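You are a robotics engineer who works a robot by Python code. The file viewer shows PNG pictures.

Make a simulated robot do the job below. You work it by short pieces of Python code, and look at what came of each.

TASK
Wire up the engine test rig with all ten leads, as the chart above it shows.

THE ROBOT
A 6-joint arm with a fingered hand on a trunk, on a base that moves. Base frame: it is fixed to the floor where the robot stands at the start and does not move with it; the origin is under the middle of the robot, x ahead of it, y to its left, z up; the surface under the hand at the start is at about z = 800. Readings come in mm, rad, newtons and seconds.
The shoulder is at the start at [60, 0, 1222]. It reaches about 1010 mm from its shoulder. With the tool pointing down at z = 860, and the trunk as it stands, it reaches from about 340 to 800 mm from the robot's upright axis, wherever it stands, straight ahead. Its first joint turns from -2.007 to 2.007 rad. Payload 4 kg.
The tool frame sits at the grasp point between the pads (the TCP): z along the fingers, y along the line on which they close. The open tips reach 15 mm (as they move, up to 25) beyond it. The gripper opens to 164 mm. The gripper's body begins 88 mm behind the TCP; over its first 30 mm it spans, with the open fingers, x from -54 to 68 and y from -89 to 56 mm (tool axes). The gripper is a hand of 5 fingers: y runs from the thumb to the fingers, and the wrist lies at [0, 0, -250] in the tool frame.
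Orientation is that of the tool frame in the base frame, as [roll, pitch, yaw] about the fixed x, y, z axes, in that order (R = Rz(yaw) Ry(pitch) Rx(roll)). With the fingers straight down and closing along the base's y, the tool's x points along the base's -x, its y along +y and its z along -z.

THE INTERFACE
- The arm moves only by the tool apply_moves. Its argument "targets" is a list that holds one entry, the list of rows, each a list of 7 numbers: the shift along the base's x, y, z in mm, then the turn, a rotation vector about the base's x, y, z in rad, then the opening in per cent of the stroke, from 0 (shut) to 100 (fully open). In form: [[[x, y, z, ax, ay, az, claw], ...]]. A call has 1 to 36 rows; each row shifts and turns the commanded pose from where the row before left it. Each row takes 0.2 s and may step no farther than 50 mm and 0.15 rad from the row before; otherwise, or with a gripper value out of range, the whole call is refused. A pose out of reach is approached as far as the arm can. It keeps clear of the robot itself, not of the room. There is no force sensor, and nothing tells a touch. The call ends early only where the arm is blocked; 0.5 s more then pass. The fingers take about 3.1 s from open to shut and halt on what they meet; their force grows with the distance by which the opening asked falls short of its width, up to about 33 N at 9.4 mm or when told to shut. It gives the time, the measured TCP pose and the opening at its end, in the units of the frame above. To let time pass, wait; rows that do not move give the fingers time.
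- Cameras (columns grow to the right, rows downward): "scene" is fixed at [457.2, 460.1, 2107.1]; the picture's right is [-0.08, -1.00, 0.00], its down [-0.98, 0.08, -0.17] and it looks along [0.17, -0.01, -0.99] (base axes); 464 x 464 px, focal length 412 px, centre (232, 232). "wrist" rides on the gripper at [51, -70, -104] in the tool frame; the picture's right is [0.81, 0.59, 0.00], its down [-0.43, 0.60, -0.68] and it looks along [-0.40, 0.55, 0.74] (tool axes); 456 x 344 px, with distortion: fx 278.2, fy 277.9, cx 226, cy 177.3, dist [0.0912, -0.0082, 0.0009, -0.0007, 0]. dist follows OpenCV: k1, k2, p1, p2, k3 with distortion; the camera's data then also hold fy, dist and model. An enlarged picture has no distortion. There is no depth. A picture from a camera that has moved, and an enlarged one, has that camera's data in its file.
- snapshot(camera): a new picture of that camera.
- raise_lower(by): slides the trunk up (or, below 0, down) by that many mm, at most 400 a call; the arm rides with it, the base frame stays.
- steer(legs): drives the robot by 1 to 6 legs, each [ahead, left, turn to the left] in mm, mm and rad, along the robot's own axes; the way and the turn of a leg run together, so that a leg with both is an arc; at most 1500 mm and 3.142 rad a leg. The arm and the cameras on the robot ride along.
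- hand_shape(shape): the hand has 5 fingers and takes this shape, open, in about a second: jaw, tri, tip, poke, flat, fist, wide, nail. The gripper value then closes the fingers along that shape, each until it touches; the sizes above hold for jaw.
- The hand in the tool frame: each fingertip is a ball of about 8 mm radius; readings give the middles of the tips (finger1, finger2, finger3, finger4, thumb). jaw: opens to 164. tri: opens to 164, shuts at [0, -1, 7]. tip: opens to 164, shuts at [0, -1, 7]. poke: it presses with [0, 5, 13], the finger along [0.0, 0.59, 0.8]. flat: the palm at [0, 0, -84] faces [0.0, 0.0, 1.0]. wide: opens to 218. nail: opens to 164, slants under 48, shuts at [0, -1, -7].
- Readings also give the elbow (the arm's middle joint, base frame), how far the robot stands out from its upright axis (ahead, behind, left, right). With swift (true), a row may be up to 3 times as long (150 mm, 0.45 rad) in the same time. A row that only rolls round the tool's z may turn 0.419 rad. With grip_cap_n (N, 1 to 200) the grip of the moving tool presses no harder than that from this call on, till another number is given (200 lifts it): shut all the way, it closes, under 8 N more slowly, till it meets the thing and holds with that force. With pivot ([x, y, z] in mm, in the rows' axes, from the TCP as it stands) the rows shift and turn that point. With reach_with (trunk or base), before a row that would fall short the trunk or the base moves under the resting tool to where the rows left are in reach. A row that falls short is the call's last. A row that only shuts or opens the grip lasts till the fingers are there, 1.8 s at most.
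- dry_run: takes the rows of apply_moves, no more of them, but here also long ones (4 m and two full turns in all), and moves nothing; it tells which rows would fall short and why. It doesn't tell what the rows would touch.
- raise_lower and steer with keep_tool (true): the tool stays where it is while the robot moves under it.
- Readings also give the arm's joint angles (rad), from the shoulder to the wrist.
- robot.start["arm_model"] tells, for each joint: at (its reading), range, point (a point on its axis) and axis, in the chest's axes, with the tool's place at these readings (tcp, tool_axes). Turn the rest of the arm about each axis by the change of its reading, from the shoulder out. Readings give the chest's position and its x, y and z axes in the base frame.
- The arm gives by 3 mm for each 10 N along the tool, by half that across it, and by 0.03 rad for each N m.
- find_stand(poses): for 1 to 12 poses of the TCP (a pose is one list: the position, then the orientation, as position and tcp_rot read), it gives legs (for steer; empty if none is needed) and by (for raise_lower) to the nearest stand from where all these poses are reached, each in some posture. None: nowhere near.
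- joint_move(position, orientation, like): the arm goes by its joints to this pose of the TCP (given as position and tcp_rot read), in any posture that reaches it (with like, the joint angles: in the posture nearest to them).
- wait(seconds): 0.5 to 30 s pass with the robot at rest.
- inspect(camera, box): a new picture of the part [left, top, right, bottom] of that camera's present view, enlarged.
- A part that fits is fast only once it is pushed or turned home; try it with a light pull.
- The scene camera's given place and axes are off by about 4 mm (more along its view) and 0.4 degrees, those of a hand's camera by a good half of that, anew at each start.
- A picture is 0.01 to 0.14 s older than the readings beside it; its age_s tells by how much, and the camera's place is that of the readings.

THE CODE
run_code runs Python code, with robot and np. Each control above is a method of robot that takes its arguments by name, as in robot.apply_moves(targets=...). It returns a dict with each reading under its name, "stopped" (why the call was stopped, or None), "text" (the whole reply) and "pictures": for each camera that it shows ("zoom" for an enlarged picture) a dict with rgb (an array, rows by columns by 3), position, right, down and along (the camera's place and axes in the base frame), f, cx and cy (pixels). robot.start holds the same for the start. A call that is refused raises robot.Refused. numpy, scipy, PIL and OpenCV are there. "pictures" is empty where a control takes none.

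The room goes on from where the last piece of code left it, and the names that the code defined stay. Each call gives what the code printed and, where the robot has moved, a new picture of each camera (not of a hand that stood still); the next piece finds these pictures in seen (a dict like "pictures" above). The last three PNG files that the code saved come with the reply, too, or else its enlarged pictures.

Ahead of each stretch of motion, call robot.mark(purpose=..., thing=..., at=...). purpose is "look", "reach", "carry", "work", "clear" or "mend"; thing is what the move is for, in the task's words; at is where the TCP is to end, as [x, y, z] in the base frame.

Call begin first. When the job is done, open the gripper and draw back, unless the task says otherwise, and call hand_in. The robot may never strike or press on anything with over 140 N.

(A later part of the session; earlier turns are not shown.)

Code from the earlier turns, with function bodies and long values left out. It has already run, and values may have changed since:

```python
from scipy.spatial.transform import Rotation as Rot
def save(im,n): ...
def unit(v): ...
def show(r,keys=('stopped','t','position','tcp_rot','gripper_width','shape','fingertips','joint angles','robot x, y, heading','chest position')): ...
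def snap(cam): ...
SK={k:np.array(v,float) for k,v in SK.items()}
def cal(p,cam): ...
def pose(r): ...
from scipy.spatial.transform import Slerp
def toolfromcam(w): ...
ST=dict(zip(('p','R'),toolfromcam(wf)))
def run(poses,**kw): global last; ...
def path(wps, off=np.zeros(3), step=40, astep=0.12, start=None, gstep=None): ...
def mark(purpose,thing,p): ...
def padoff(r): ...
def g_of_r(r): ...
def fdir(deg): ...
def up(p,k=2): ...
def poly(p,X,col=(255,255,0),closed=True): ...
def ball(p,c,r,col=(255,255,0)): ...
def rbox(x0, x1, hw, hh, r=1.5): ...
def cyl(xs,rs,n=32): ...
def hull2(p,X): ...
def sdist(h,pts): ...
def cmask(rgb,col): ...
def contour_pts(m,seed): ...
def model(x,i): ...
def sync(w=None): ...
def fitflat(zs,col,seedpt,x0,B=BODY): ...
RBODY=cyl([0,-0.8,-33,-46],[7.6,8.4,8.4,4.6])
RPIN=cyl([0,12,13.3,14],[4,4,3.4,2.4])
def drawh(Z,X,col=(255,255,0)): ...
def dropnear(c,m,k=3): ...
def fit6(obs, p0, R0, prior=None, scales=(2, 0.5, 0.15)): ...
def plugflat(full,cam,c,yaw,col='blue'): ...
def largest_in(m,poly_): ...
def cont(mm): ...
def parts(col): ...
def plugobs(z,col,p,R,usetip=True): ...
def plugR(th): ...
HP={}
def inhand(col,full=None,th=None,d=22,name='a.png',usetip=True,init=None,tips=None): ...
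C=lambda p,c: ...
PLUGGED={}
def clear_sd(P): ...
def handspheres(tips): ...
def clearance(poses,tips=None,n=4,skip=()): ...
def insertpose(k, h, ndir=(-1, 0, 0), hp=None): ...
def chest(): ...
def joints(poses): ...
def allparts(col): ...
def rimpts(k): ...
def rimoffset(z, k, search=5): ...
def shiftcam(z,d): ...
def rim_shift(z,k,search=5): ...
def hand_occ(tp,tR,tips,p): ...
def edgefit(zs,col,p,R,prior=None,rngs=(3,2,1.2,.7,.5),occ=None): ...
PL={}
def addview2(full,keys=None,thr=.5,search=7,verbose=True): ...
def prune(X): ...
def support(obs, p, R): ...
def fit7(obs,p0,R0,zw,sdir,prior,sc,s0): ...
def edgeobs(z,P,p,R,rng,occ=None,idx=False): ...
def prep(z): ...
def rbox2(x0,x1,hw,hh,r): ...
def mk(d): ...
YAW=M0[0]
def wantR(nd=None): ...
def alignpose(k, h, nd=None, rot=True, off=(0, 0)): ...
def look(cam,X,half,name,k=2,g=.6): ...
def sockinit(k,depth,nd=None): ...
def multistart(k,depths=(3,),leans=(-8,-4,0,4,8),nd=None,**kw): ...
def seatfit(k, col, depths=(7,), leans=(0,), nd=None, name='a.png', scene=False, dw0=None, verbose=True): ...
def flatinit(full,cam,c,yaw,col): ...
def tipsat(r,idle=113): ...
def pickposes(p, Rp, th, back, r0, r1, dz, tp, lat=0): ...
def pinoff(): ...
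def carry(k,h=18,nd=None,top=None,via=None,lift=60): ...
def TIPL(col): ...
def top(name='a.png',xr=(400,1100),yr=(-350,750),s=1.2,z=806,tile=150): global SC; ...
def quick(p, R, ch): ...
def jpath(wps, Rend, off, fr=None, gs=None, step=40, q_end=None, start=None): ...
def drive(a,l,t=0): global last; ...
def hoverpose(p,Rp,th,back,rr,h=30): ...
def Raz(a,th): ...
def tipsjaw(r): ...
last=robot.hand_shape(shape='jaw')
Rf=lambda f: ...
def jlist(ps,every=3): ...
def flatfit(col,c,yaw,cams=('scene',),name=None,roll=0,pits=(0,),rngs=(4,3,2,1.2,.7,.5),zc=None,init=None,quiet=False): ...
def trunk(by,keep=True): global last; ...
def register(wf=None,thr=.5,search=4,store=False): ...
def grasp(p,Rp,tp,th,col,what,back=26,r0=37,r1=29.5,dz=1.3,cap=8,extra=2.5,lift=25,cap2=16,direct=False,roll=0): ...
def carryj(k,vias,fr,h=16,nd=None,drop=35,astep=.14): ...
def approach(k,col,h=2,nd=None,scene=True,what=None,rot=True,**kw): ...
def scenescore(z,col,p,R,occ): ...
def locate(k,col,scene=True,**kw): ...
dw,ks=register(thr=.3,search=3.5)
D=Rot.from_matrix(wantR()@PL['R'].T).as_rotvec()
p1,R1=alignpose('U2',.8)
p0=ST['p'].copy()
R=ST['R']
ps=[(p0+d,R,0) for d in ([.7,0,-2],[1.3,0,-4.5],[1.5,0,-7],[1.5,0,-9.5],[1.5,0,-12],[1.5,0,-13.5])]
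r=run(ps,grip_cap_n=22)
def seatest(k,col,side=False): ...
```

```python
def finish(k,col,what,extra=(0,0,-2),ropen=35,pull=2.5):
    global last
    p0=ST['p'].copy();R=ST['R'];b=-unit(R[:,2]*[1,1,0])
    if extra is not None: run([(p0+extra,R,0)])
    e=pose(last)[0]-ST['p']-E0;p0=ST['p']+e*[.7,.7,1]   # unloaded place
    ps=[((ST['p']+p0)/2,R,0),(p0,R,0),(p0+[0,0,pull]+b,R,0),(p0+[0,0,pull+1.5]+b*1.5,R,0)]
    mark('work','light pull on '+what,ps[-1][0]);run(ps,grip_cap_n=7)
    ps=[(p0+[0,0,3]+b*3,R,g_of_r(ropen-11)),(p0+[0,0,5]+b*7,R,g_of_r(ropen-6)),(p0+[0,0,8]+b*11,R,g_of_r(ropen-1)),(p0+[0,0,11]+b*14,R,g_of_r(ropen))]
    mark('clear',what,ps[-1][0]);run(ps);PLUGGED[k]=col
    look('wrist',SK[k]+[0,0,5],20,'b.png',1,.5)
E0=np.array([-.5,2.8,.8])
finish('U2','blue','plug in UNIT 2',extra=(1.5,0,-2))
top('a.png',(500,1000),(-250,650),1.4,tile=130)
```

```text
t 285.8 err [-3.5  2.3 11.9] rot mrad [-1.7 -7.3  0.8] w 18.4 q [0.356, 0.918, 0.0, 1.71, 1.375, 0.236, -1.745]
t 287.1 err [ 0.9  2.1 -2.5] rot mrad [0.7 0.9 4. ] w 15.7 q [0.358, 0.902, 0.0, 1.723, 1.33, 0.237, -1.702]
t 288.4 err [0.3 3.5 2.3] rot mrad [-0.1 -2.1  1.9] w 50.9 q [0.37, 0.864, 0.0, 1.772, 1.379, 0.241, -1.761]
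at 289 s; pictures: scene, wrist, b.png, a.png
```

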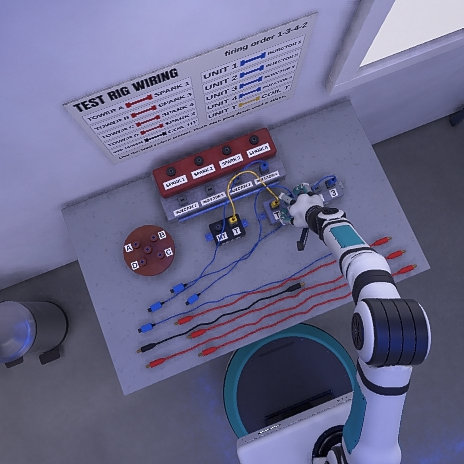

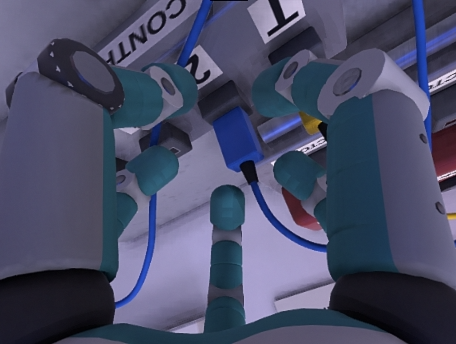

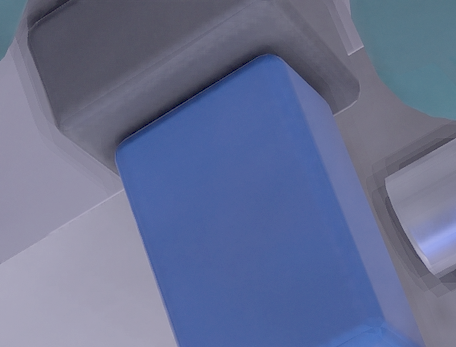

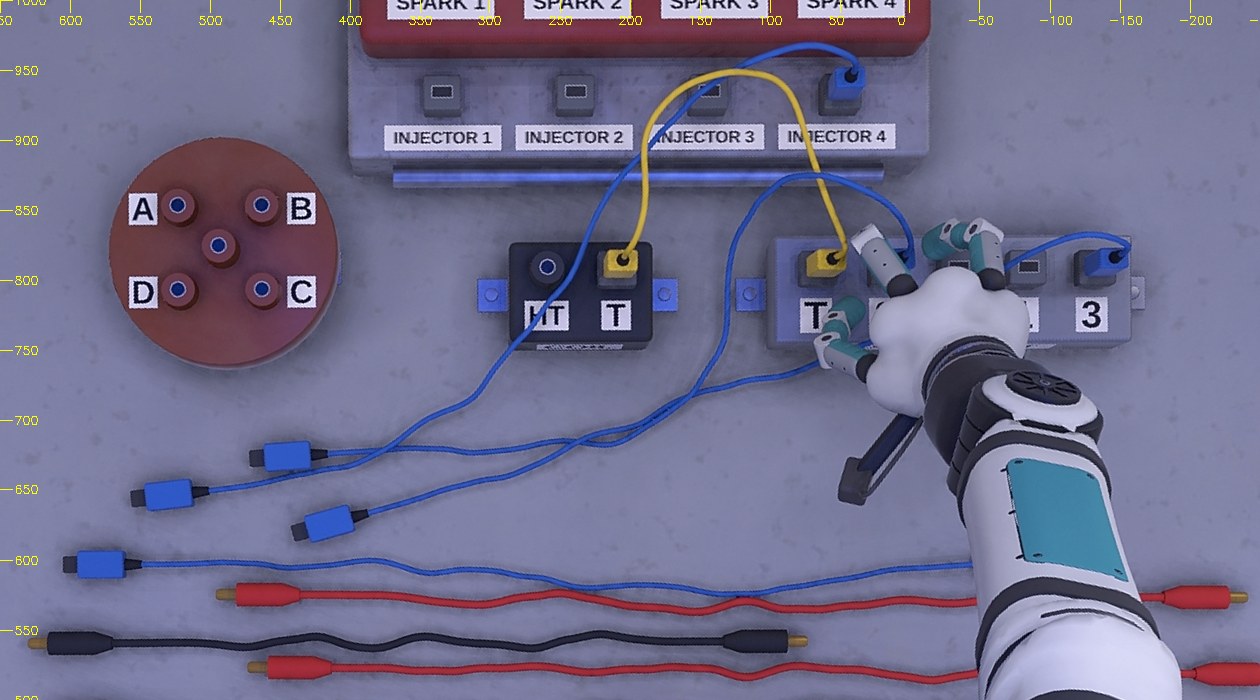

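```python
def reach(col,c,yaw,th,vias,fr,what,back=26,r0=37,roll=0,h=30,pre=None,cams=('scene',),known=None):
    pS,RS=known or flatfit(col,c,np.radians(yaw),roll=roll,name='c.png',cams=cams)
    pin,R=hoverpose(pS,RS,th,back,r0,h);g=g_of_r(r0);off=padoff(r0)
    cur=ST['p']+ST['R']@off;b=-unit(ST['R'][:,2]*[1,1,0])
    pre=[cur+b*18+[0,0,22]] if pre is None else pre
    pts=list(pre)+[np.array(v,float) for v in vias]+[pin+[0,0,45]-8*RS[:,0],pin]
    W=jpath(pts,R,off,[0]*len(pre)+list(fr)+[.97,1],[ST['g']]*len(pre)+[g]*(len(vias)+2))
    W[0]+=(22,);W[-1]+=(24,)
    ps=path(W,off=off,astep=.14);J=joints(ps);print(J,len(ps),clearance(ps[1:],tipsjaw(r0)),'down:',clearance([(ps[-1][0]-[0,0,h],R,g)],tipsjaw(r0)))
    assert J['margin']>.02 and J['dq']<.65
    mark('reach',what,ps[-1][0]);run(ps);wf=snap('wrist');tp,tR=toolfromcam(wf)
    global E0;E0=pose(last)[0]-ST['p']
    m=20 if col in('red','black') else 16.5
    p,Rp=flatfit(col,pS[:2]-m*RS[:2,0],np.arctan2(RS[1,0],RS[0,0]),cams=('wrist',),roll=roll,name='a.png',pits=(0,6))
    return p,Rp,tp
TH=np.radians(42)
p,Rp,tp=reach('blue',(647,529),94,TH,[[720,130,990],[665,400,950]],[.35,.8],'free plug of the INJECTOR 4 lead')
```

```text
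flat blue [644.6 545.1 806.8] yaw 96.1 pitch 0.0 roll -2.0 q 204 236
{'err': np.float64(0.0), 'margin': np.float64(0.42), 'j6min': np.float64(0.24), 'dq': np.float64(0.22), 'end': [-0.34, 1.01, 0.0, 1.7, 1.3, 0.74, 0.65]} 20 [('plugU2', (24.0, 'f3', 0)), ('plugUT', (28.8, 'f2', 0)), ('cap', (29.8, 'f2', 17)), ('table', (30.5, 'f2', 18))] down: [('table', (0.5, 'f2', 0)), ('cap', (24.7, 'f1', 0)), ('TD', (52.9, 'f1', 0)), ('TC', (72.8, 'f2', 0))]
t 293.2 err [0.3 4.3 0.5] rot mrad [-6.1 -3.7  7.5] w 57.5 q [-0.34, 1.0, 0.0, 1.7, 1.29, 0.74, 0.658]
flat blue [642.6 546.4 806.4] yaw 96.1 pitch -0.2 roll 0.3 q 204 204
at 293 s; pictures: scene, wrist, c.png, a.png
```

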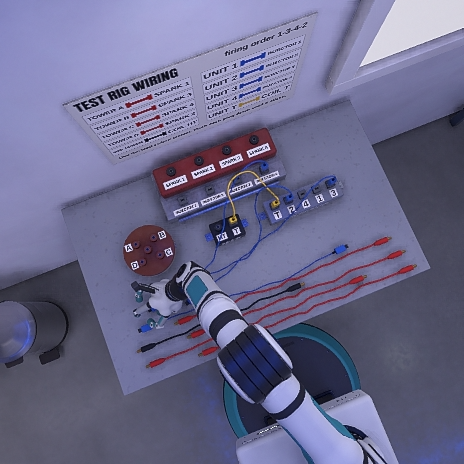

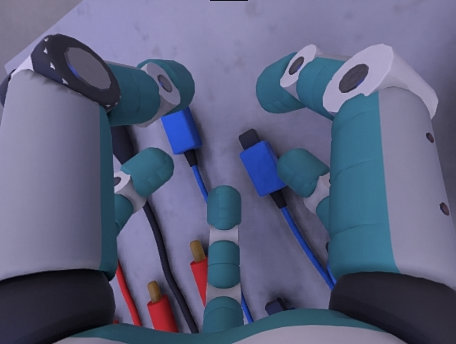

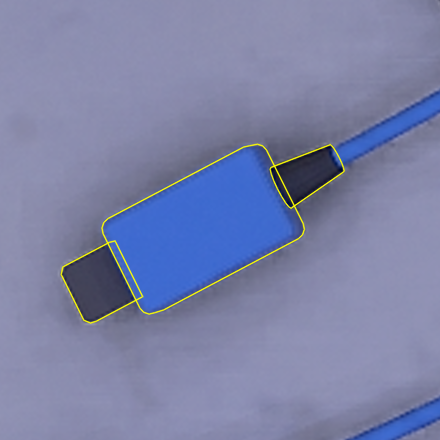

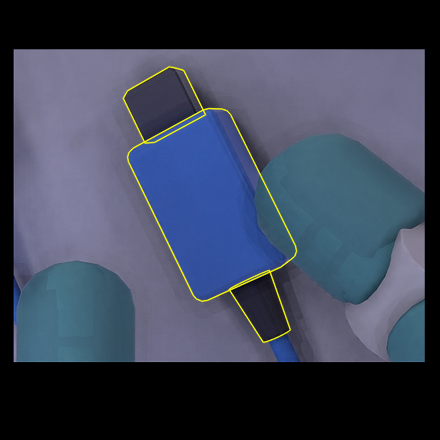

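```python
ST['p']=ST['p']+[-.3,3,.8];E0=np.zeros(3)
def grasp(p,Rp,tp,th,col,what,back=26,r0=37,r1=29.5,dz=1.3,cap=8,extra=3,lift=25,cap2=16,direct=False,roll=0):
    ps=pickposes(p,Rp,th,back,r0,r1,dz,tp)
    if direct:
        n=int(np.ceil((r0-r1)/2.6));ps=path([(ps[-n-1][0],ps[-n-1][1],ps[-n-1][2],4)],astep=.08)+ps[-n:]
    a,R,_=ps[-1]
    ps+=[(a-[0,0,extra*.6],R,g_of_r(r1-3)),(a-[0,0,extra],R,0),(a-[0,0,extra],R,0)]
    mark('reach',what,ps[-1][0]);r=run(ps,grip_cap_n=cap);show(r,('fingertips',))
    HP['col']=col
    ps=[(a+[0,0,lift*f],R,0) for f in (.05,.3,.6,.88,1)];mark('carry',what,ps[-1][0]);r=run(ps,grip_cap_n=cap2);show(r,('fingertips',))
    R0=plugR(th);n=R0[:,2];R0=R0@Rot.from_euler('x',roll,degrees=True).as_matrix()
    locate(None,col,init=(pinoff()+R0[:,0]*back-2*n,R0),scene=False,ths=(-4,3,10,17),side=bool(roll))
grasp(p,Rp,tp,TH,'blue','free plug of the INJECTOR 4 lead')
```

```text
t 295.9 err [-0.8  2.3  2.2] rot mrad [-7.8 -5.9  5.8] w 29.3 q [-0.333, 1.087, 0.0, 1.655, 1.33, 0.73, 0.595]
fingertips [[18.4, -6.3, 7.4], [19.5, 23.7, 5.1], [-17.1, 23.6, 4.8], [-18.6, -5.9, 6.9], [-0.3, -19.3, 6.7]]
t 298.3 err [ 0.3 -0.9 -0.7] rot mrad [-7.1 -3.8  4.8] w 0.1 q [-0.328, 1.025, 0.0, 1.695, 1.304, 0.74, 0.627]
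fingertips [[7.8, 0.0, 11.2], [9.5, 13.1, 8.1], [-8.5, 12.8, 8.3], [-8.2, 0.8, 10.8], [-0.3, -8.1, 8.8]]
theta 68.0 yaw -10.6 roll 1.0 q 17/17 tips [-26.1  -8.9   0.6] [-22.5   8.8   0.4] [-15.9  -0.5  19.8] dw [-0.  0. -0.] []
at 298 s; pictures: scene, wrist, a.png
```

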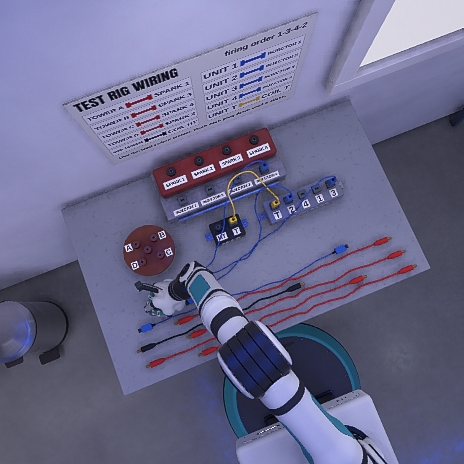

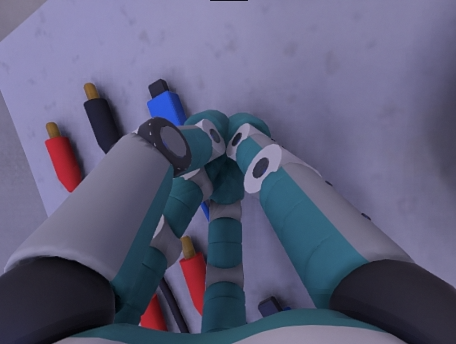

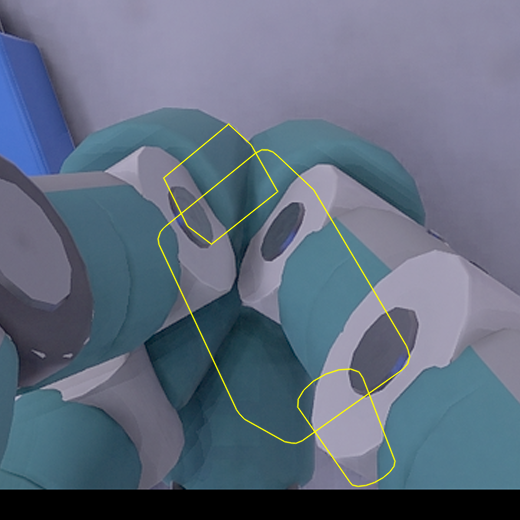

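```python
pin=ST['p']+ST['R']@padoff(29.5)+[0,0,6];R=ST['R']
ps=[(pin-R@padoff(29.5)-[0,0,6*(1-f)]*np.ones(3),R,g_of_r(8+28*f)) for f in (.2,.4,.6,.8)]+[(pin-R@padoff(36),R,g_of_r(36))]*2
mark('mend','free plug of the INJECTOR 4 lead',ps[-1][0]);run(ps);show(last,('fingertips',))
wf=snap('wrist');tp,tR=toolfromcam(wf)
p,Rp=flatfit('blue',p[:2]-16.5*Rp[:2,0],np.arctan2(Rp[1,0],Rp[0,0]),cams=('wrist',),name='a.png',pits=(0,6))
```

```text
t 300.0 err [-0.8 -1.4  0.6] rot mrad [-7.1 -3.8  4.8] w 49.2 q [-0.337, 1.002, 0.0, 1.707, 1.299, 0.738, 0.644]
fingertips [[29.9, -8.9, 5.9], [17.6, 25.0, 6.2], [-19.7, 26.0, 6.0], [-30.3, -9.5, 5.9], [-0.7, -31.4, 5.9]]
flat blue [644.8 547.3 805.5] yaw 96.2 pitch -0.4 roll 0.4 q 187 187
at 300 s; pictures: scene, wrist, a.png
```

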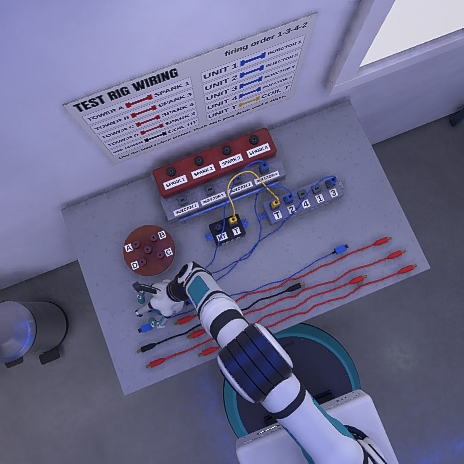

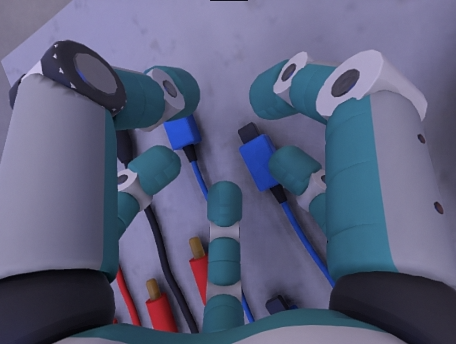

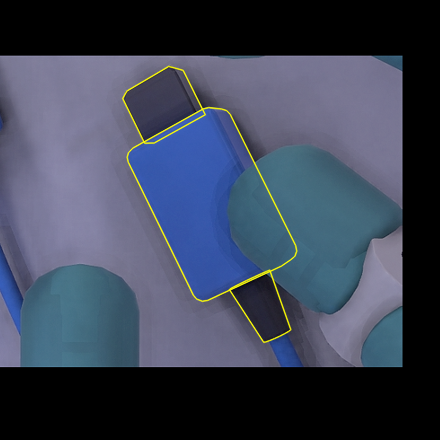

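```python
import inspect as _i
print(RBODY,RPIN)
top('a.png')
w=snap('wrist');save(w['rgb'],'b.png')
```

```text
[[  0.    7.6   0. ]
 [  0.    7.5   1.5]
 [  0.    7.    2.9]
 [  0.    6.3   4.2]
 [  0.    5.4   5.4]
 [  0.    4.2   6.3]
 [  0.    2.9   7. ]
 [  0.    1.5   7.5]
 [  0.    0.    7.6]
 [  0.   -1.5   7.5]
 [  0.   -2.9   7. ]
 [  0.   -4.2   6.3]
 [  0.   -5.4   5.4]
 [  0.   -6.3   4.2]
 [  0.   -7.    2.9]
 [  0.   -7.5   1.5]
 [  0.   -7.6   0. ]
 [  0.   -7.5  -1.5]
 [  0.   -7.   -2.9]
 [  0.   -6.3  -4.2]
 [  0.   -5.4  -5.4]
 [  0.   -4.2  -6.3]
 [  0.   -2.9  -7. ]
 [  0.   -1.5  -7.5]
 [  0.   -0.   -7.6]
 [  0.    1.5  -7.5]
 [  0.    2.9  -7. ]
 [  0.    4.2  -6.3]
 [  0.    5.4  -5.4]
 [  0.    6.3  -4.2]
 [  0.    7.   -2.9]
 [  0.    7.5  -1.5]
 [ -0.8   8.4   0. ]
 [ -0.8   8.2   1.6]
 [ -0.8   7.8   3.2]
 [ -0.8   7.    4.7]
 [ -0.8   5.9   5.9]
 [ -0.8   4.7   7. ]
 [ -0.8   3.2   7.8]
 [ -0.8   1.6   8.2]
 [ -0.8   0.    8.4]
 [ -0.8  -1.6   8.2]
 [ -0.8  -3.2   7.8]
 [ -0.8  -4.7   7. ]
 [ -0.8  -5.9   5.9]
 [ -0.8  -7.    4.7]
 [ -0.8  -7.8   3.2]
 [ -0.8  -8.2   1.6]
 [ -0.8  -8.4   0. ]
 [ -0.8  -8.2  -1.6]
 [ -0.8  -7.8  -3.2]
 [ -0.8  -7.   -4.7]
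 [ -0.8  -5.9  -5.9]
 [ -0.8  -4.7  -7. ]
 [ -0.8  -3.2  -7.8]
 [ -0.8  -1.6  -8.2]
 [ -0.8  -0.   -8.4]
 [ -0.8   1.6  -8.2]
 [ -0.8   3.2  -7.8]
 [ -0.8   4.7  -7. ]
 [ -0.8   5.9  -5.9]
 [ -0.8   7.   -4.7]
 [ -0.8   7.8  -3.2]
 [ -0.8   8.2  -1.6]
 [-33.    8.4   0. ]
 [-33.    8.2   1.6]
 [-33.    7.8   3.2]
 [-33.    7.    4.7]
 [-33.    5.9   5.9]
 [-33.    4.7   7. ]
 [-33.    3.2   7.8]
 [-33.    1.6   8.2]
 [-33.    0.    8.4]
 [-33.   -1.6   8.2]
 [-33.   -3.2   7.8]
 [-33.   -4.7   7. ]
 [-33.   -5.9   5.9]
 [-33.   -7.    4.7]
 [-33.   -7.8   3.2]
 [-33.   -8.2   1.6]
 [-33.   -8.4   0. ]
 [-33.   -8.2  -1.6]
 [-33.   -7.8  -3.2]
 [-33.   -7.   -4.7]
 [-33.   -5.9  -5.9]
 [-33.   -4.7  -7. ]
 [-33.   -3.2  -7.8]
 [-33.   -1.6  -8.2]
 [-33.   -0.   -8.4]
 [-33.    1.6  -8.2]
 [-33.    3.2  -7.8]
 [-33.    4.7  -7. ]
 [-33.    5.9  -5.9]
 [-33.    7.   -4.7]
 [-33.    7.8  -3.2]
 [-33.    8.2  -1.6]
 [-46.    4.6   0. ]
 [-46.    4.5   0.9]
 [-46.    4.2   1.8]
 [-46.    3.8   2.6]
 [-46.    3.3   3.3]
 [-46.    2.6   3.8]
 [-46.    1.8   4.2]
 [-46.    0.9   4.5]
 [-46.    0.    4.6]
 [-46.   -0.9   4.5]
 [-46.   -1.8   4.2]
 [-46.   -2.6   3.8]
 [-46.   -3.3   3.3]
 [-46.   -3.8   2.6]
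 [-46.   -4.2   1.8]
 [-46.   -4.5   0.9]
 [-46.   -4.6   0. ]
 [-46.   -4.5  -0.9]
 [-46.   -4.2  -1.8]
 [-46.   -3.8  -2.6]
 [-46.   -3.3  -3.3]
 [-46.   -2.6  -3.8]
 [-46.   -1.8  -4.2]
 [-46.   -0.9  -4.5]
 [-46.   -0.   -4.6]
 [-46.    0.9  -4.5]
 [-46.    1.8  -4.2]
 [-46.    2.6  -3.8]
 [-46.    3.3  -3.3]
 [-46.    3.8  -2.6]
 [-46.    4.2  -1.8]
 [-46.    4.5  -0.9]] [[ 0.   4.   0. ]
 [ 0.   3.9  0.8]
 [ 0.   3.7  1.5]
 [ 0.   3.3  2.2]
 [ 0.   2.8  2.8]
 [ 0.   2.2  3.3]
 [ 0.   1.5  3.7]
 [ 0.   0.8  3.9]
 [ 0.   0.   4. ]
 [ 0.  -0.8  3.9]
 [ 0.  -1.5  3.7]
 [ 0.  -2.2  3.3]
 [ 0.  -2.8  2.8]
 [ 0.  -3.3  2.2]
 [ 0.  -3.7  1.5]
 [ 0.  -3.9  0.8]
 [ 0.  -4.   0. ]
 [ 0.  -3.9 -0.8]
 [ 0.  -3.7 -1.5]
 [ 0.  -3.3 -2.2]
 [ 0.  -2.8 -2.8]
 [ 0.  -2.2 -3.3]
 [ 0.  -1.5 -3.7]
 [ 0.  -0.8 -3.9]
 [ 0.  -0.  -4. ]
 [ 0.   0.8 -3.9]
 [ 0.   1.5 -3.7]
 [ 0.   2.2 -3.3]
 [ 0.   2.8 -2.8]
 [ 0.   3.3 -2.2]
 [ 0.   3.7 -1.5]
 [ 0.   3.9 -0.8]
 [12.   4.   0. ]
 [12.   3.9  0.8]
 [12.   3.7  1.5]
 [12.   3.3  2.2]
 [12.   2.8  2.8]
 [12.   2.2  3.3]
 [12.   1.5  3.7]
 [12.   0.8  3.9]
 [12.   0.   4. ]
 [12.  -0.8  3.9]
 [12.  -1.5  3.7]
 [12.  -2.2  3.3]
 [12.  -2.8  2.8]
 [12.  -3.3  2.2]
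 [12.  -3.7  1.5]
 [12.  -3.9  0.8]
 [12.  -4.   0. ]
 [12.  -3.9 -0.8]
 [12.  -3.7 -1.5]
 [12.  -3.3 -2.2]
 [12.  -2.8 -2.8]
 [12.  -2.2 -3.3]
 [12.  -1.5 -3.7]
 [12.  -0.8 -3.9]
 [12.  -0.  -4. ]
 [12.   0.8 -3.9]
 [12.   1.5 -3.7]
 [12.   2.2 -3.3]
 [12.   2.8 -2.8]
 [12.   3.3 -2.2]
 [12.   3.7 -1.5]
 [12.   3.9 -0.8]
 [13.3  3.4  0. ]
 [13.3  3.3  0.7]
 [13.3  3.1  1.3]
 [13.3  2.8  1.9]
 [13.3  2.4  2.4]
 [13.3  1.9  2.8]
 [13.3  1.3  3.1]
 [13.3  0.7  3.3]
 [13.3  0.   3.4]
 [13.3 -0.7  3.3]
 [13.3 -1.3  3.1]
 [13.3 -1.9  2.8]
 [13.3 -2.4  2.4]
 [13.3 -2.8  1.9]
 [13.3 -3.1  1.3]
 [13.3 -3.3  0.7]
 [13.3 -3.4  0. ]
 [13.3 -3.3 -0.7]
 [13.3 -3.1 -1.3]
 [13.3 -2.8 -1.9]
 [13.3 -2.4 -2.4]
 [13.3 -1.9 -2.8]
 [13.3 -1.3 -3.1]
 [13.3 -0.7 -3.3]
 [13.3 -0.  -3.4]
 [13.3  0.7 -3.3]
 [13.3  1.3 -3.1]
 [13.3  1.9 -2.8]
 [13.3  2.4 -2.4]
 [13.3  2.8 -1.9]
 [13.3  3.1 -1.3]
 [13.3  3.3 -0.7]
 [14.   2.4  0. ]
 [14.   2.4  0.5]
 [14.   2.2  0.9]
 [14.   2.   1.3]
 [14.   1.7  1.7]
 [14.   1.3  2. ]
 [14.   0.9  2.2]
 [14.   0.5  2.4]
 [14.   0.   2.4]
 [14.  -0.5  2.4]
 [14.  -0.9  2.2]
 [14.  -1.3  2. ]
 [14.  -1.7  1.7]
 [14.  -2.   1.3]
 [14.  -2.2  0.9]
 [14.  -2.4  0.5]
 [14.  -2.4  0. ]
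 [14.  -2.4 -0.5]
 [14.  -2.2 -0.9]
 [14.  -2.  -1.3]
 [14.  -1.7 -1.7]
 [14.  -1.3 -2. ]
 [14.  -0.9 -2.2]
 [14.  -0.5 -2.4]
 [14.  -0.  -2.4]
 [14.   0.5 -2.4]
 [14.   0.9 -2.2]
 [14.   1.3 -2. ]
 [14.   1.7 -1.7]
 [14.   2.  -1.3]
 [14.   2.2 -0.9]
 [14.   2.4 -0.5]]
at 300 s; pictures: a.png, b.png
```

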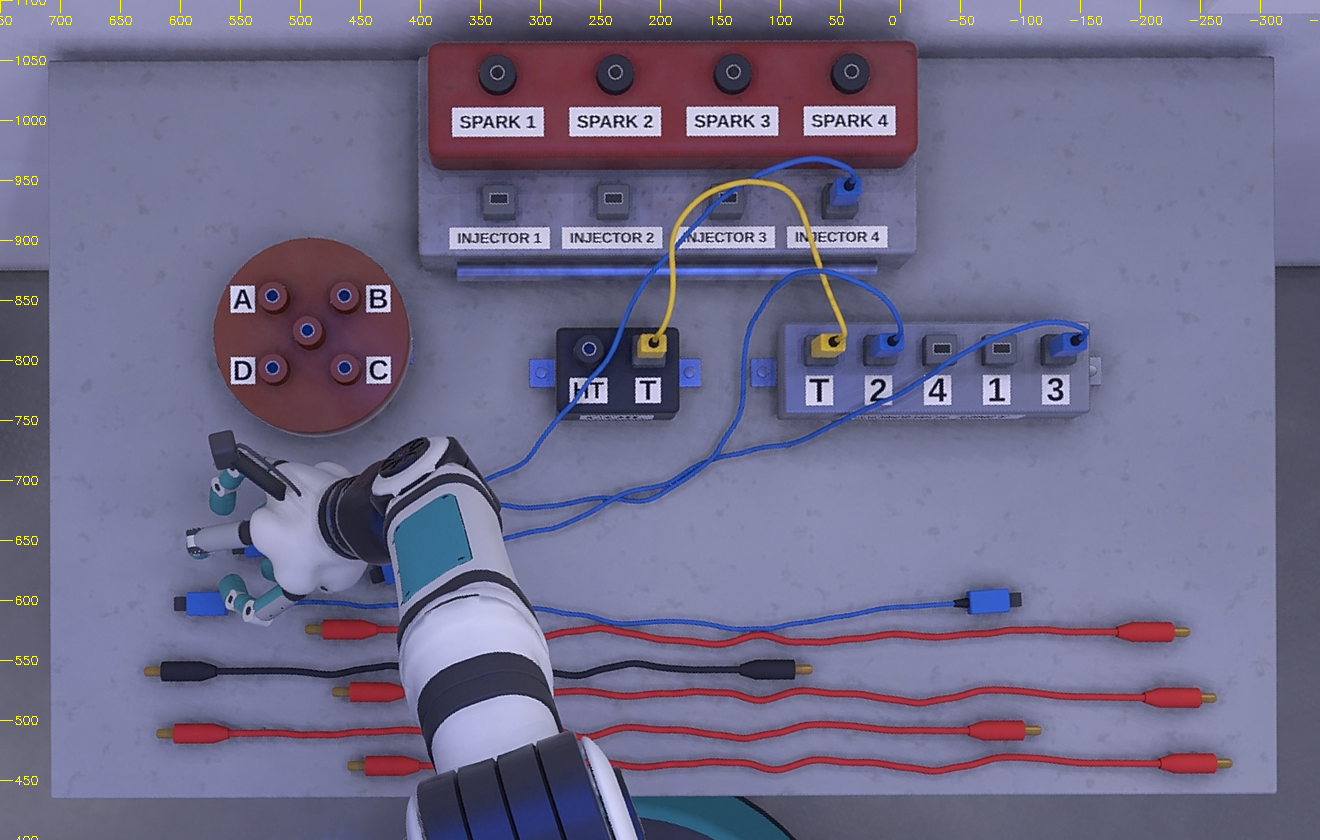

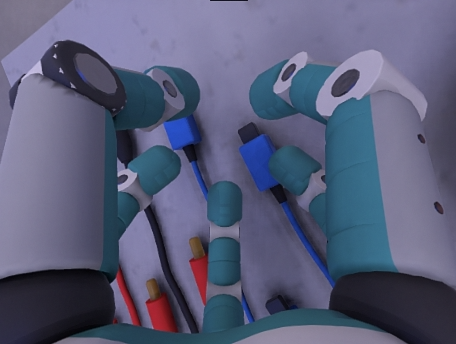

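```python
def grasp2(p,Rp,tp,th,col,what,back=26,r0=35,r1=28.5,dz=2.6,cap=8,extra=3,purpose='reach',lat=0):
    ps=pickposes(p,Rp,th,back,r0,r1,dz,tp,lat)
    a,R,g=ps[-1]
    ps+=[(a,R,g),(a-[0,0,extra*.4],R,g_of_r(r1-3)),(a-[0,0,extra],R,0),(a-[0,0,extra],R,0)]
    mark(purpose,what,ps[-1][0]);r=run(ps,grip_cap_n=cap);show(r,('fingertips',))
    HP['col']=col;GR.update(a=a,R=R,th=th,back=back)
    ft=np.array(r['fingertips']);ok=ft[4,2]<5 and max(ft[1,1],ft[2,1])<20.5
    print('squeeze on:',ok);return ok
GR={}
def lift2(col,what,lift=25,cap2=16,roll=0):
    a,R,th,back=GR['a'],GR['R'],GR['th'],GR['back']
    ps=[(a+[0,0,lift*f],R,0) for f in (.05,.3,.6,.88,1)];mark('carry',what,ps[-1][0]);r=run(ps,grip_cap_n=cap2);show(r,('fingertips',))
    R0=plugR(th);n=R0[:,2];R0=R0@Rot.from_euler('x',roll,degrees=True).as_matrix()
    locate(None,col,init=(pinoff()+R0[:,0]*back-2*n,R0),scene=False,ths=(-4,3,10,17),side=bool(roll))
ps=pickposes(p,Rp,TH,26,35,28.5,2.6,tp)
for q in ps: print(q[0]+q[1]@padoff((q[2]*164/100+16)/2),q[2])
print(pose(last)[0],tp)
```

```text
[645.9 520.6 832.6] 33.76012815338162
[646.3 520.7 823.3] 32.9877015333156
[646.5 520.5 816.7] 32.926829268292686
[646.5 520.5 812. ] 32.926829268292686
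[646.5 520.5 809.6] 32.926829268292686
[646.4 521.  809.4] 30.284552845528456
[646.4 521.5 809.3] 27.64227642276423
[646.3 522.  809.1] 25.0
[643.  536.1 863.3] [645.1 536.9 861.7]
at 300 s; pictures: none, as the robot has not moved
```

```python
W='blue lead, plug for UNIT 4'
ok=grasp2(p,Rp,tp,TH,'blue',W,purpose='mend')
if ok: lift2('blue',W)
else: look('wrist',p-Rp[:,0]*16,45,'a.png',1,.6)
```

```text
t 302.5 err [0.1 0.5 1.3] rot mrad [-7.1 -3.8  3.1] w 42.5 q [-0.33, 1.089, 0.0, 1.653, 1.328, 0.733, 0.595]
fingertips [[19.2, -5.7, 2.1], [15.8, 17.3, 3.9], [-15.8, 16.4, 3.4], [-19.8, -5.9, 1.3], [0.0, -24.0, 3.9]]
squeeze on: True
t 304.1 err [-0.7 -2.1  1.1] rot mrad [-7.1 -3.8  3.1] w 35.2 q [-0.328, 1.019, 0.0, 1.696, 1.299, 0.74, 0.634]
fingertips [[12.4, -4.1, 0.1], [15.2, 10.9, 1.1], [-15.5, 9.0, 1.7], [-12.1, -5.1, -0.2], [-0.3, -13.0, -0.3]]
theta 44.0 yaw -0.2 roll 1.3 q 99/99 tips [-27.8 -15.3   5.3] [-25.9  15.4   5.4] [-11.5   0.5  22.5] dw [-0.  0. -0.] []
at 304 s; pictures: scene, wrist, a.png
```

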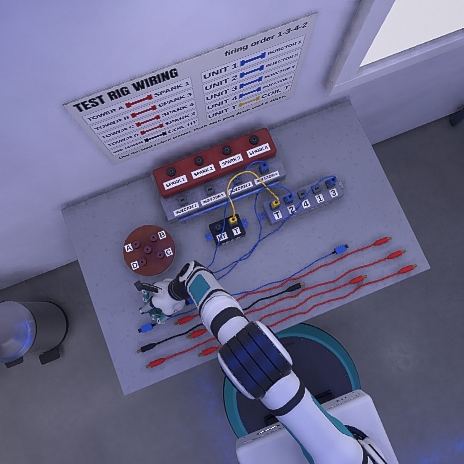

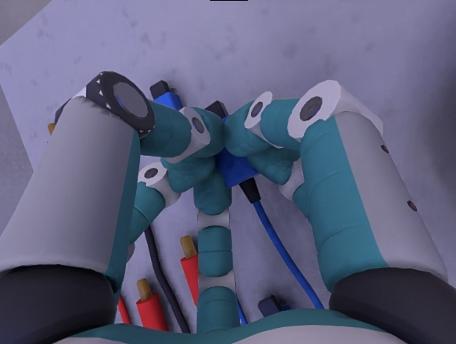

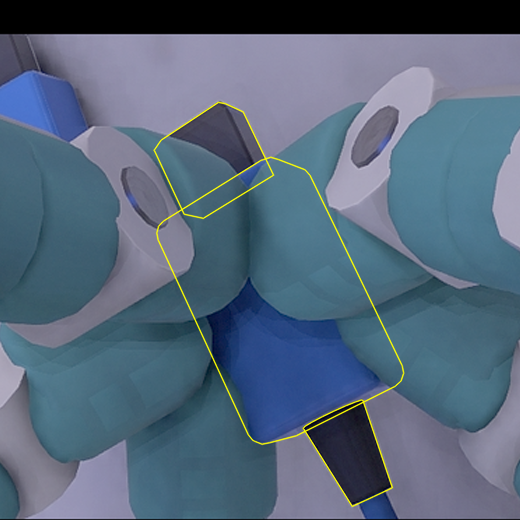

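```python
print(PL['p'],PL['R'],PL['pin'])
print(allparts('blue')[0][:20])
look('wrist',PL['p']-PL['R'][:,0]*16,45,'a.png',1,.6)
look('scene',PL['p']-PL['R'][:,0]*16,60,'b.png',1,.6)
```

```text
[642.  551.5 840.2] [[-0.1 -1.   0. ]
 [ 1.  -0.1  0. ]
 [-0.   0.   1. ]] [645.2 525.1 846.7]
[[-33.   -7.9  -4.9]
 [-32.7  -7.9  -6. ]
 [-32.   -7.9  -6.8]
 [-32.7  -8.9  -4.9]
 [-32.5  -8.8  -6. ]
 [-31.8  -8.4  -6.8]
 [-32.   -9.7  -4.9]
 [-31.8  -9.5  -6. ]
 [-31.4  -8.8  -6.8]
 [-30.9 -10.   -4.9]
 [-30.9  -9.7  -6. ]
 [-30.9  -9.   -6.8]
 [-30.9  -7.9  -7. ]
 [-33.   -7.9   4.9]
 [-32.7  -7.9   6. ]
 [-32.   -7.9   6.8]
 [-32.7  -8.9   4.9]
 [-32.5  -8.8   6. ]
 [-31.8  -8.4   6.8]
 [-32.   -9.7   4.9]]
at 307 s; pictures: a.png, b.png
```

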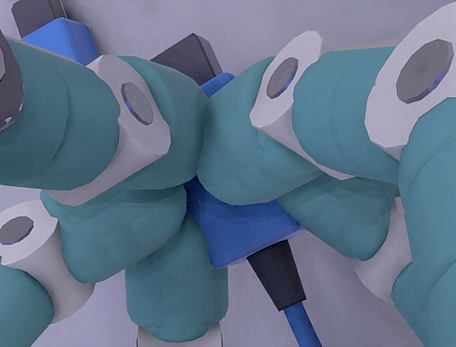

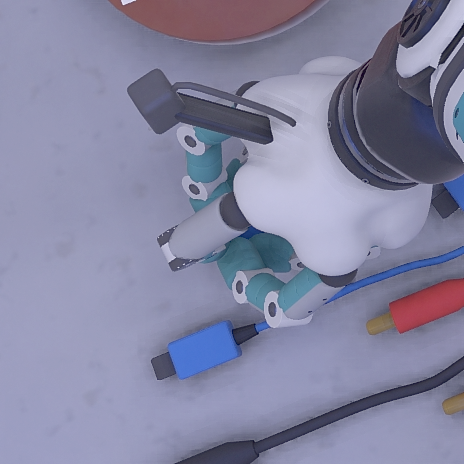

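```python
ps,J=carryj('U4',[(650,450,905),(660,200,945),(735,10,960)],[.1,.55,.92],h=16)
for q in ps[::2]: print((q[0]+q[1]@HP['p']).round(0),(q[1]@HP['R'][:,0]).round(2))
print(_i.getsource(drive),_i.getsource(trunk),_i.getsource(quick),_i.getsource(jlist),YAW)
print(robot.start['arm_model'])
```

```text
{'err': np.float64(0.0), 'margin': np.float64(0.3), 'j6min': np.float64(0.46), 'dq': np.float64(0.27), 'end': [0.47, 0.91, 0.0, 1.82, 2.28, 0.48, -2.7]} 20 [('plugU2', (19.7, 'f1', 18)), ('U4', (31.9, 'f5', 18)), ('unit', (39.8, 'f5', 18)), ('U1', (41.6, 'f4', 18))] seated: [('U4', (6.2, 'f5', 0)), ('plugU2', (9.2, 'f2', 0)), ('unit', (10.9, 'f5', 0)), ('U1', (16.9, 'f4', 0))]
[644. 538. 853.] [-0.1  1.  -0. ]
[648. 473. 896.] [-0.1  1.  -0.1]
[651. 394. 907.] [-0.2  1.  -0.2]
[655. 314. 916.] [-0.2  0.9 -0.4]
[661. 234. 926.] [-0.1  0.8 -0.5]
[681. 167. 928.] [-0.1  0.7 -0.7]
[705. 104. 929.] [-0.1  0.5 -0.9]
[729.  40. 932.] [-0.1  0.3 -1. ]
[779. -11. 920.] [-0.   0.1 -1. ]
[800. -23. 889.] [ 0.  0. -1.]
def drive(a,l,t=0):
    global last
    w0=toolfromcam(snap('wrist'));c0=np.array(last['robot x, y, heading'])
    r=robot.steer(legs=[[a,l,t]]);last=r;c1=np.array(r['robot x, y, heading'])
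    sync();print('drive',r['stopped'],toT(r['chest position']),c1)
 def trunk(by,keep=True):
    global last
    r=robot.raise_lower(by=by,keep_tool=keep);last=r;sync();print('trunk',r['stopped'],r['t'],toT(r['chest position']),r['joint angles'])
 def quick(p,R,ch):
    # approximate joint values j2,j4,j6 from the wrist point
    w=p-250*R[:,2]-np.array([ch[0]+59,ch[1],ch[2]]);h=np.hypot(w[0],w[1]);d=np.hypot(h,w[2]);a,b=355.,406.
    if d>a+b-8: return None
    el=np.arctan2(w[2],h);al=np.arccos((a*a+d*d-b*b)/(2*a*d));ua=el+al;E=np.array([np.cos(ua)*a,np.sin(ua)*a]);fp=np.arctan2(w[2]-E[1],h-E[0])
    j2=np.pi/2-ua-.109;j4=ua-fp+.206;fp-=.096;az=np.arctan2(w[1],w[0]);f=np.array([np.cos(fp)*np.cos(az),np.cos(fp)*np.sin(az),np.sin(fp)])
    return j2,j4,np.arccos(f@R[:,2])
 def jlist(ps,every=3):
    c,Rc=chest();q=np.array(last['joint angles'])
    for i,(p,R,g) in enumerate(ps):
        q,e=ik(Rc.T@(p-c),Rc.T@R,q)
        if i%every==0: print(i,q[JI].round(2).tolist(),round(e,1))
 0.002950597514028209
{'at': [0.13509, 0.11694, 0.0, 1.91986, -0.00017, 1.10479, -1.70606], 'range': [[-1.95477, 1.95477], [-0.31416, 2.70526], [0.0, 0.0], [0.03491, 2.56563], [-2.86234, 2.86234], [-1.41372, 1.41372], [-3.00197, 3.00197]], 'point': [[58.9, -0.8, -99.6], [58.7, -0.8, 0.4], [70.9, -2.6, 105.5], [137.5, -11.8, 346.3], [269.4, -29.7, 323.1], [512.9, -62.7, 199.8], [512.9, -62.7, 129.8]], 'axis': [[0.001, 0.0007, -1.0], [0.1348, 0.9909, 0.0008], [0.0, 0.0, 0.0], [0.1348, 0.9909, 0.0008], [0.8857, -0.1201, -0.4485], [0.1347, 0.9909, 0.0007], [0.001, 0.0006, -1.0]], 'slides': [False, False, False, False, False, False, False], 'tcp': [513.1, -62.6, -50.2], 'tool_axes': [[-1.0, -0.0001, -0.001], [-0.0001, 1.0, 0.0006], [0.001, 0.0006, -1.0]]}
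at 307 s; pictures: none, as the robot has not moved
```

```python
mark('carry',W,ps[-1][0]);r=run(ps);show(r,('fingertips',))
locate('U4','blue',ths=(-4,3,10))
look('wrist',SK['U4']+[0,0,10],35,'b.png',1,.5)
```

```text
t 312.1 err [-0.5  0.3  1.2] rot mrad [ 1.  -5.2  0.7] w 34.4 q [0.471, 0.906, 0.0, 1.831, 2.288, 0.49, -2.716]
fingertips [[9.7, -3.1, -1.9], [16.0, 9.5, 1.7], [-14.2, 8.1, 1.4], [-12.0, -4.8, -2.1], [-0.3, -13.0, -0.3]]
coarse s 0.0 score 1303.0 at 0 1303.0
theta 44.8 yaw 1.0 roll 1.7 q 164/180 tips [-26.4 -15.    5.1] [-26.2  15.2   5.4] [-12.2   2.1  21.9] dw [-0.2  0.1  0.1] []
  tip-sock [-1.4  2.2 16.7] lean [1.  1.2] twist -0.3 pin-sock [-7.3  1.3 53.9]
at 315 s; pictures: scene, wrist, a.png, b.png
```

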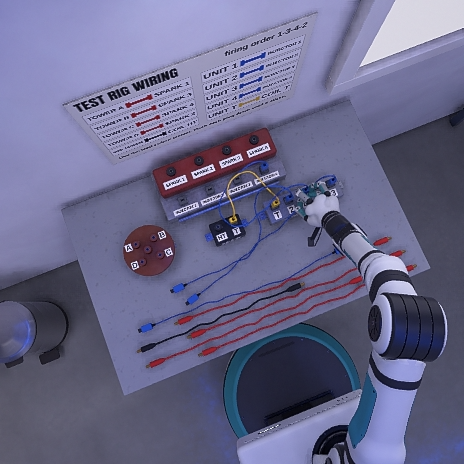

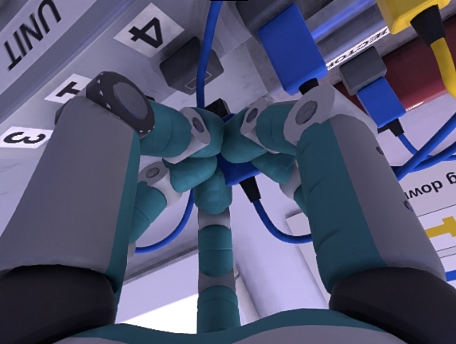

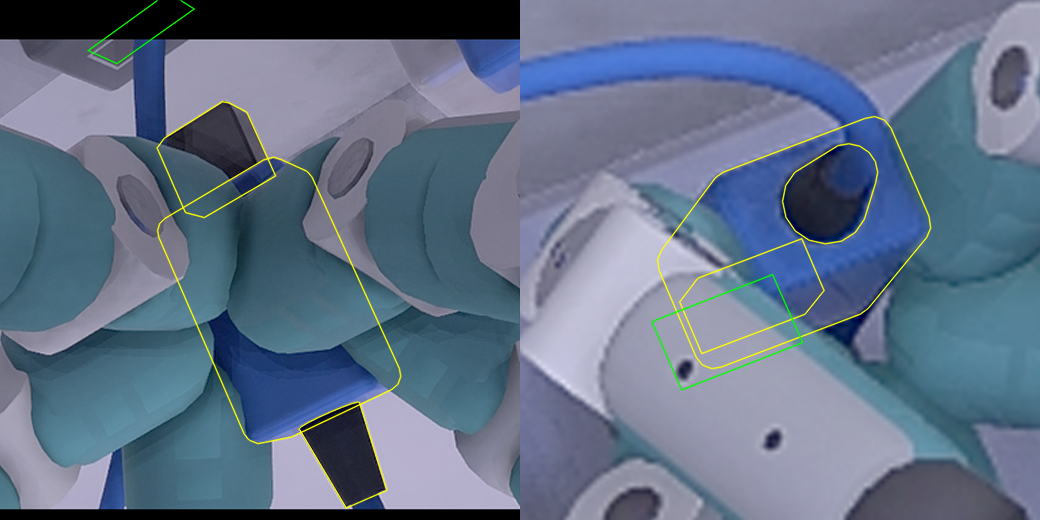

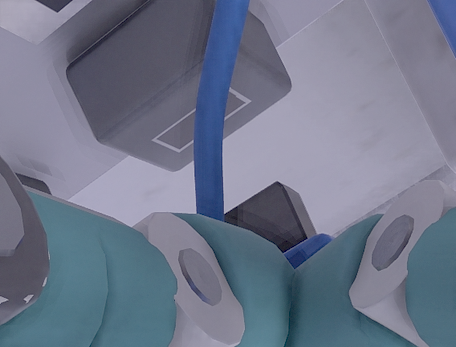

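```python
Z=look('scene',SK['U4']+[0,0,20],110,'a.png',2,.6)
Zw=look('wrist',SK['U4']+[0,0,16],14,'b.png',1,.5)
top('c.png',xr=(620,1080),yr=(-200,420),s=2,z=880)
print(cal(snap('wrist'),'wrist')['position'],Z['position'])
```

```text
[663.1  23.7 923.7] [ 573.   305.5 2101.8]
at 320 s; pictures: a.png, b.png, c.png
```

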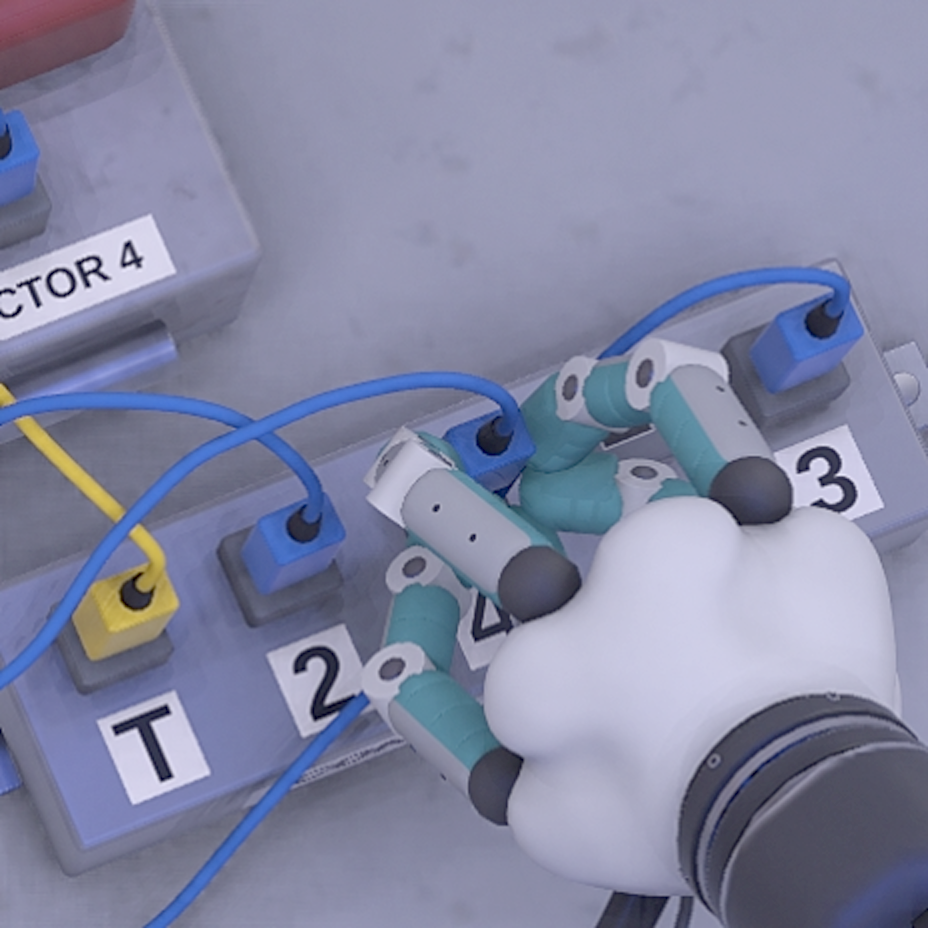

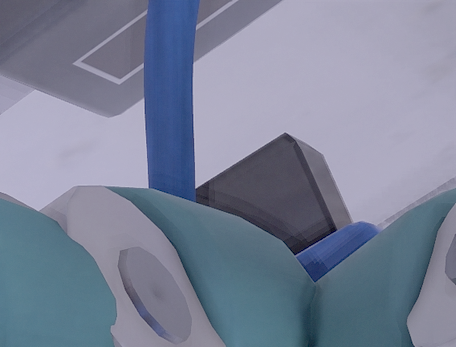

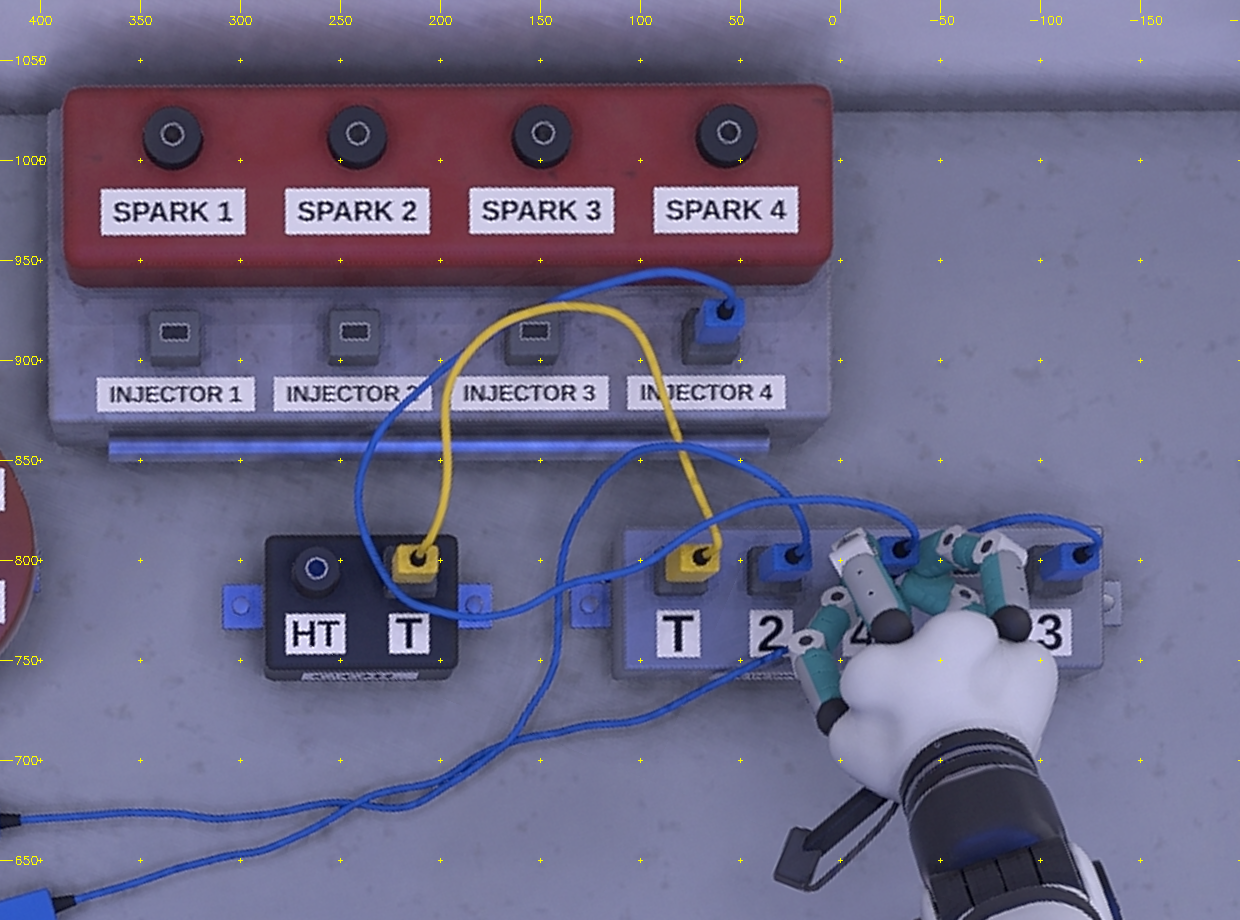

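```python
approach('U4','blue',h=3,what=W)
show(last,('fingertips',))
```

```text
{'err': np.float64(0.0), 'margin': np.float64(0.27), 'j6min': np.float64(0.46), 'dq': np.float64(0.02), 'end': [0.46, 0.94, 0.0, 1.79, 2.29, 0.46, -2.73]}
t 321.4 err [-1.5  0.6 -0.4] rot mrad [-2.9 -0.1  0.6] w 34.4 q [0.466, 0.939, 0.0, 1.799, 2.3, 0.464, -2.745]
coarse s 1.0 score 1217.0 at 0 1080.0
theta 44.9 yaw 1.1 roll 1.7 q 135/164 tips [-26.4 -15.    5.3] [-26.2  15.2   5.6] [-12.2   2.   22.1] dw [ 1.  -1.6  0.4] []
  tip-sock [ 1.  -1.6  1. ] lean [-0.1 -0.1] twist 0.2 pin-sock [-4.4 -1.7 38.4]
fingertips [[9.7, -3.1, -1.9], [16.0, 9.5, 1.7], [-14.2, 8.1, 1.4], [-12.0, -4.8, -2.1], [-0.3, -13.0, -0.3]]
at 323 s; pictures: scene, wrist, a.png, b.png
```

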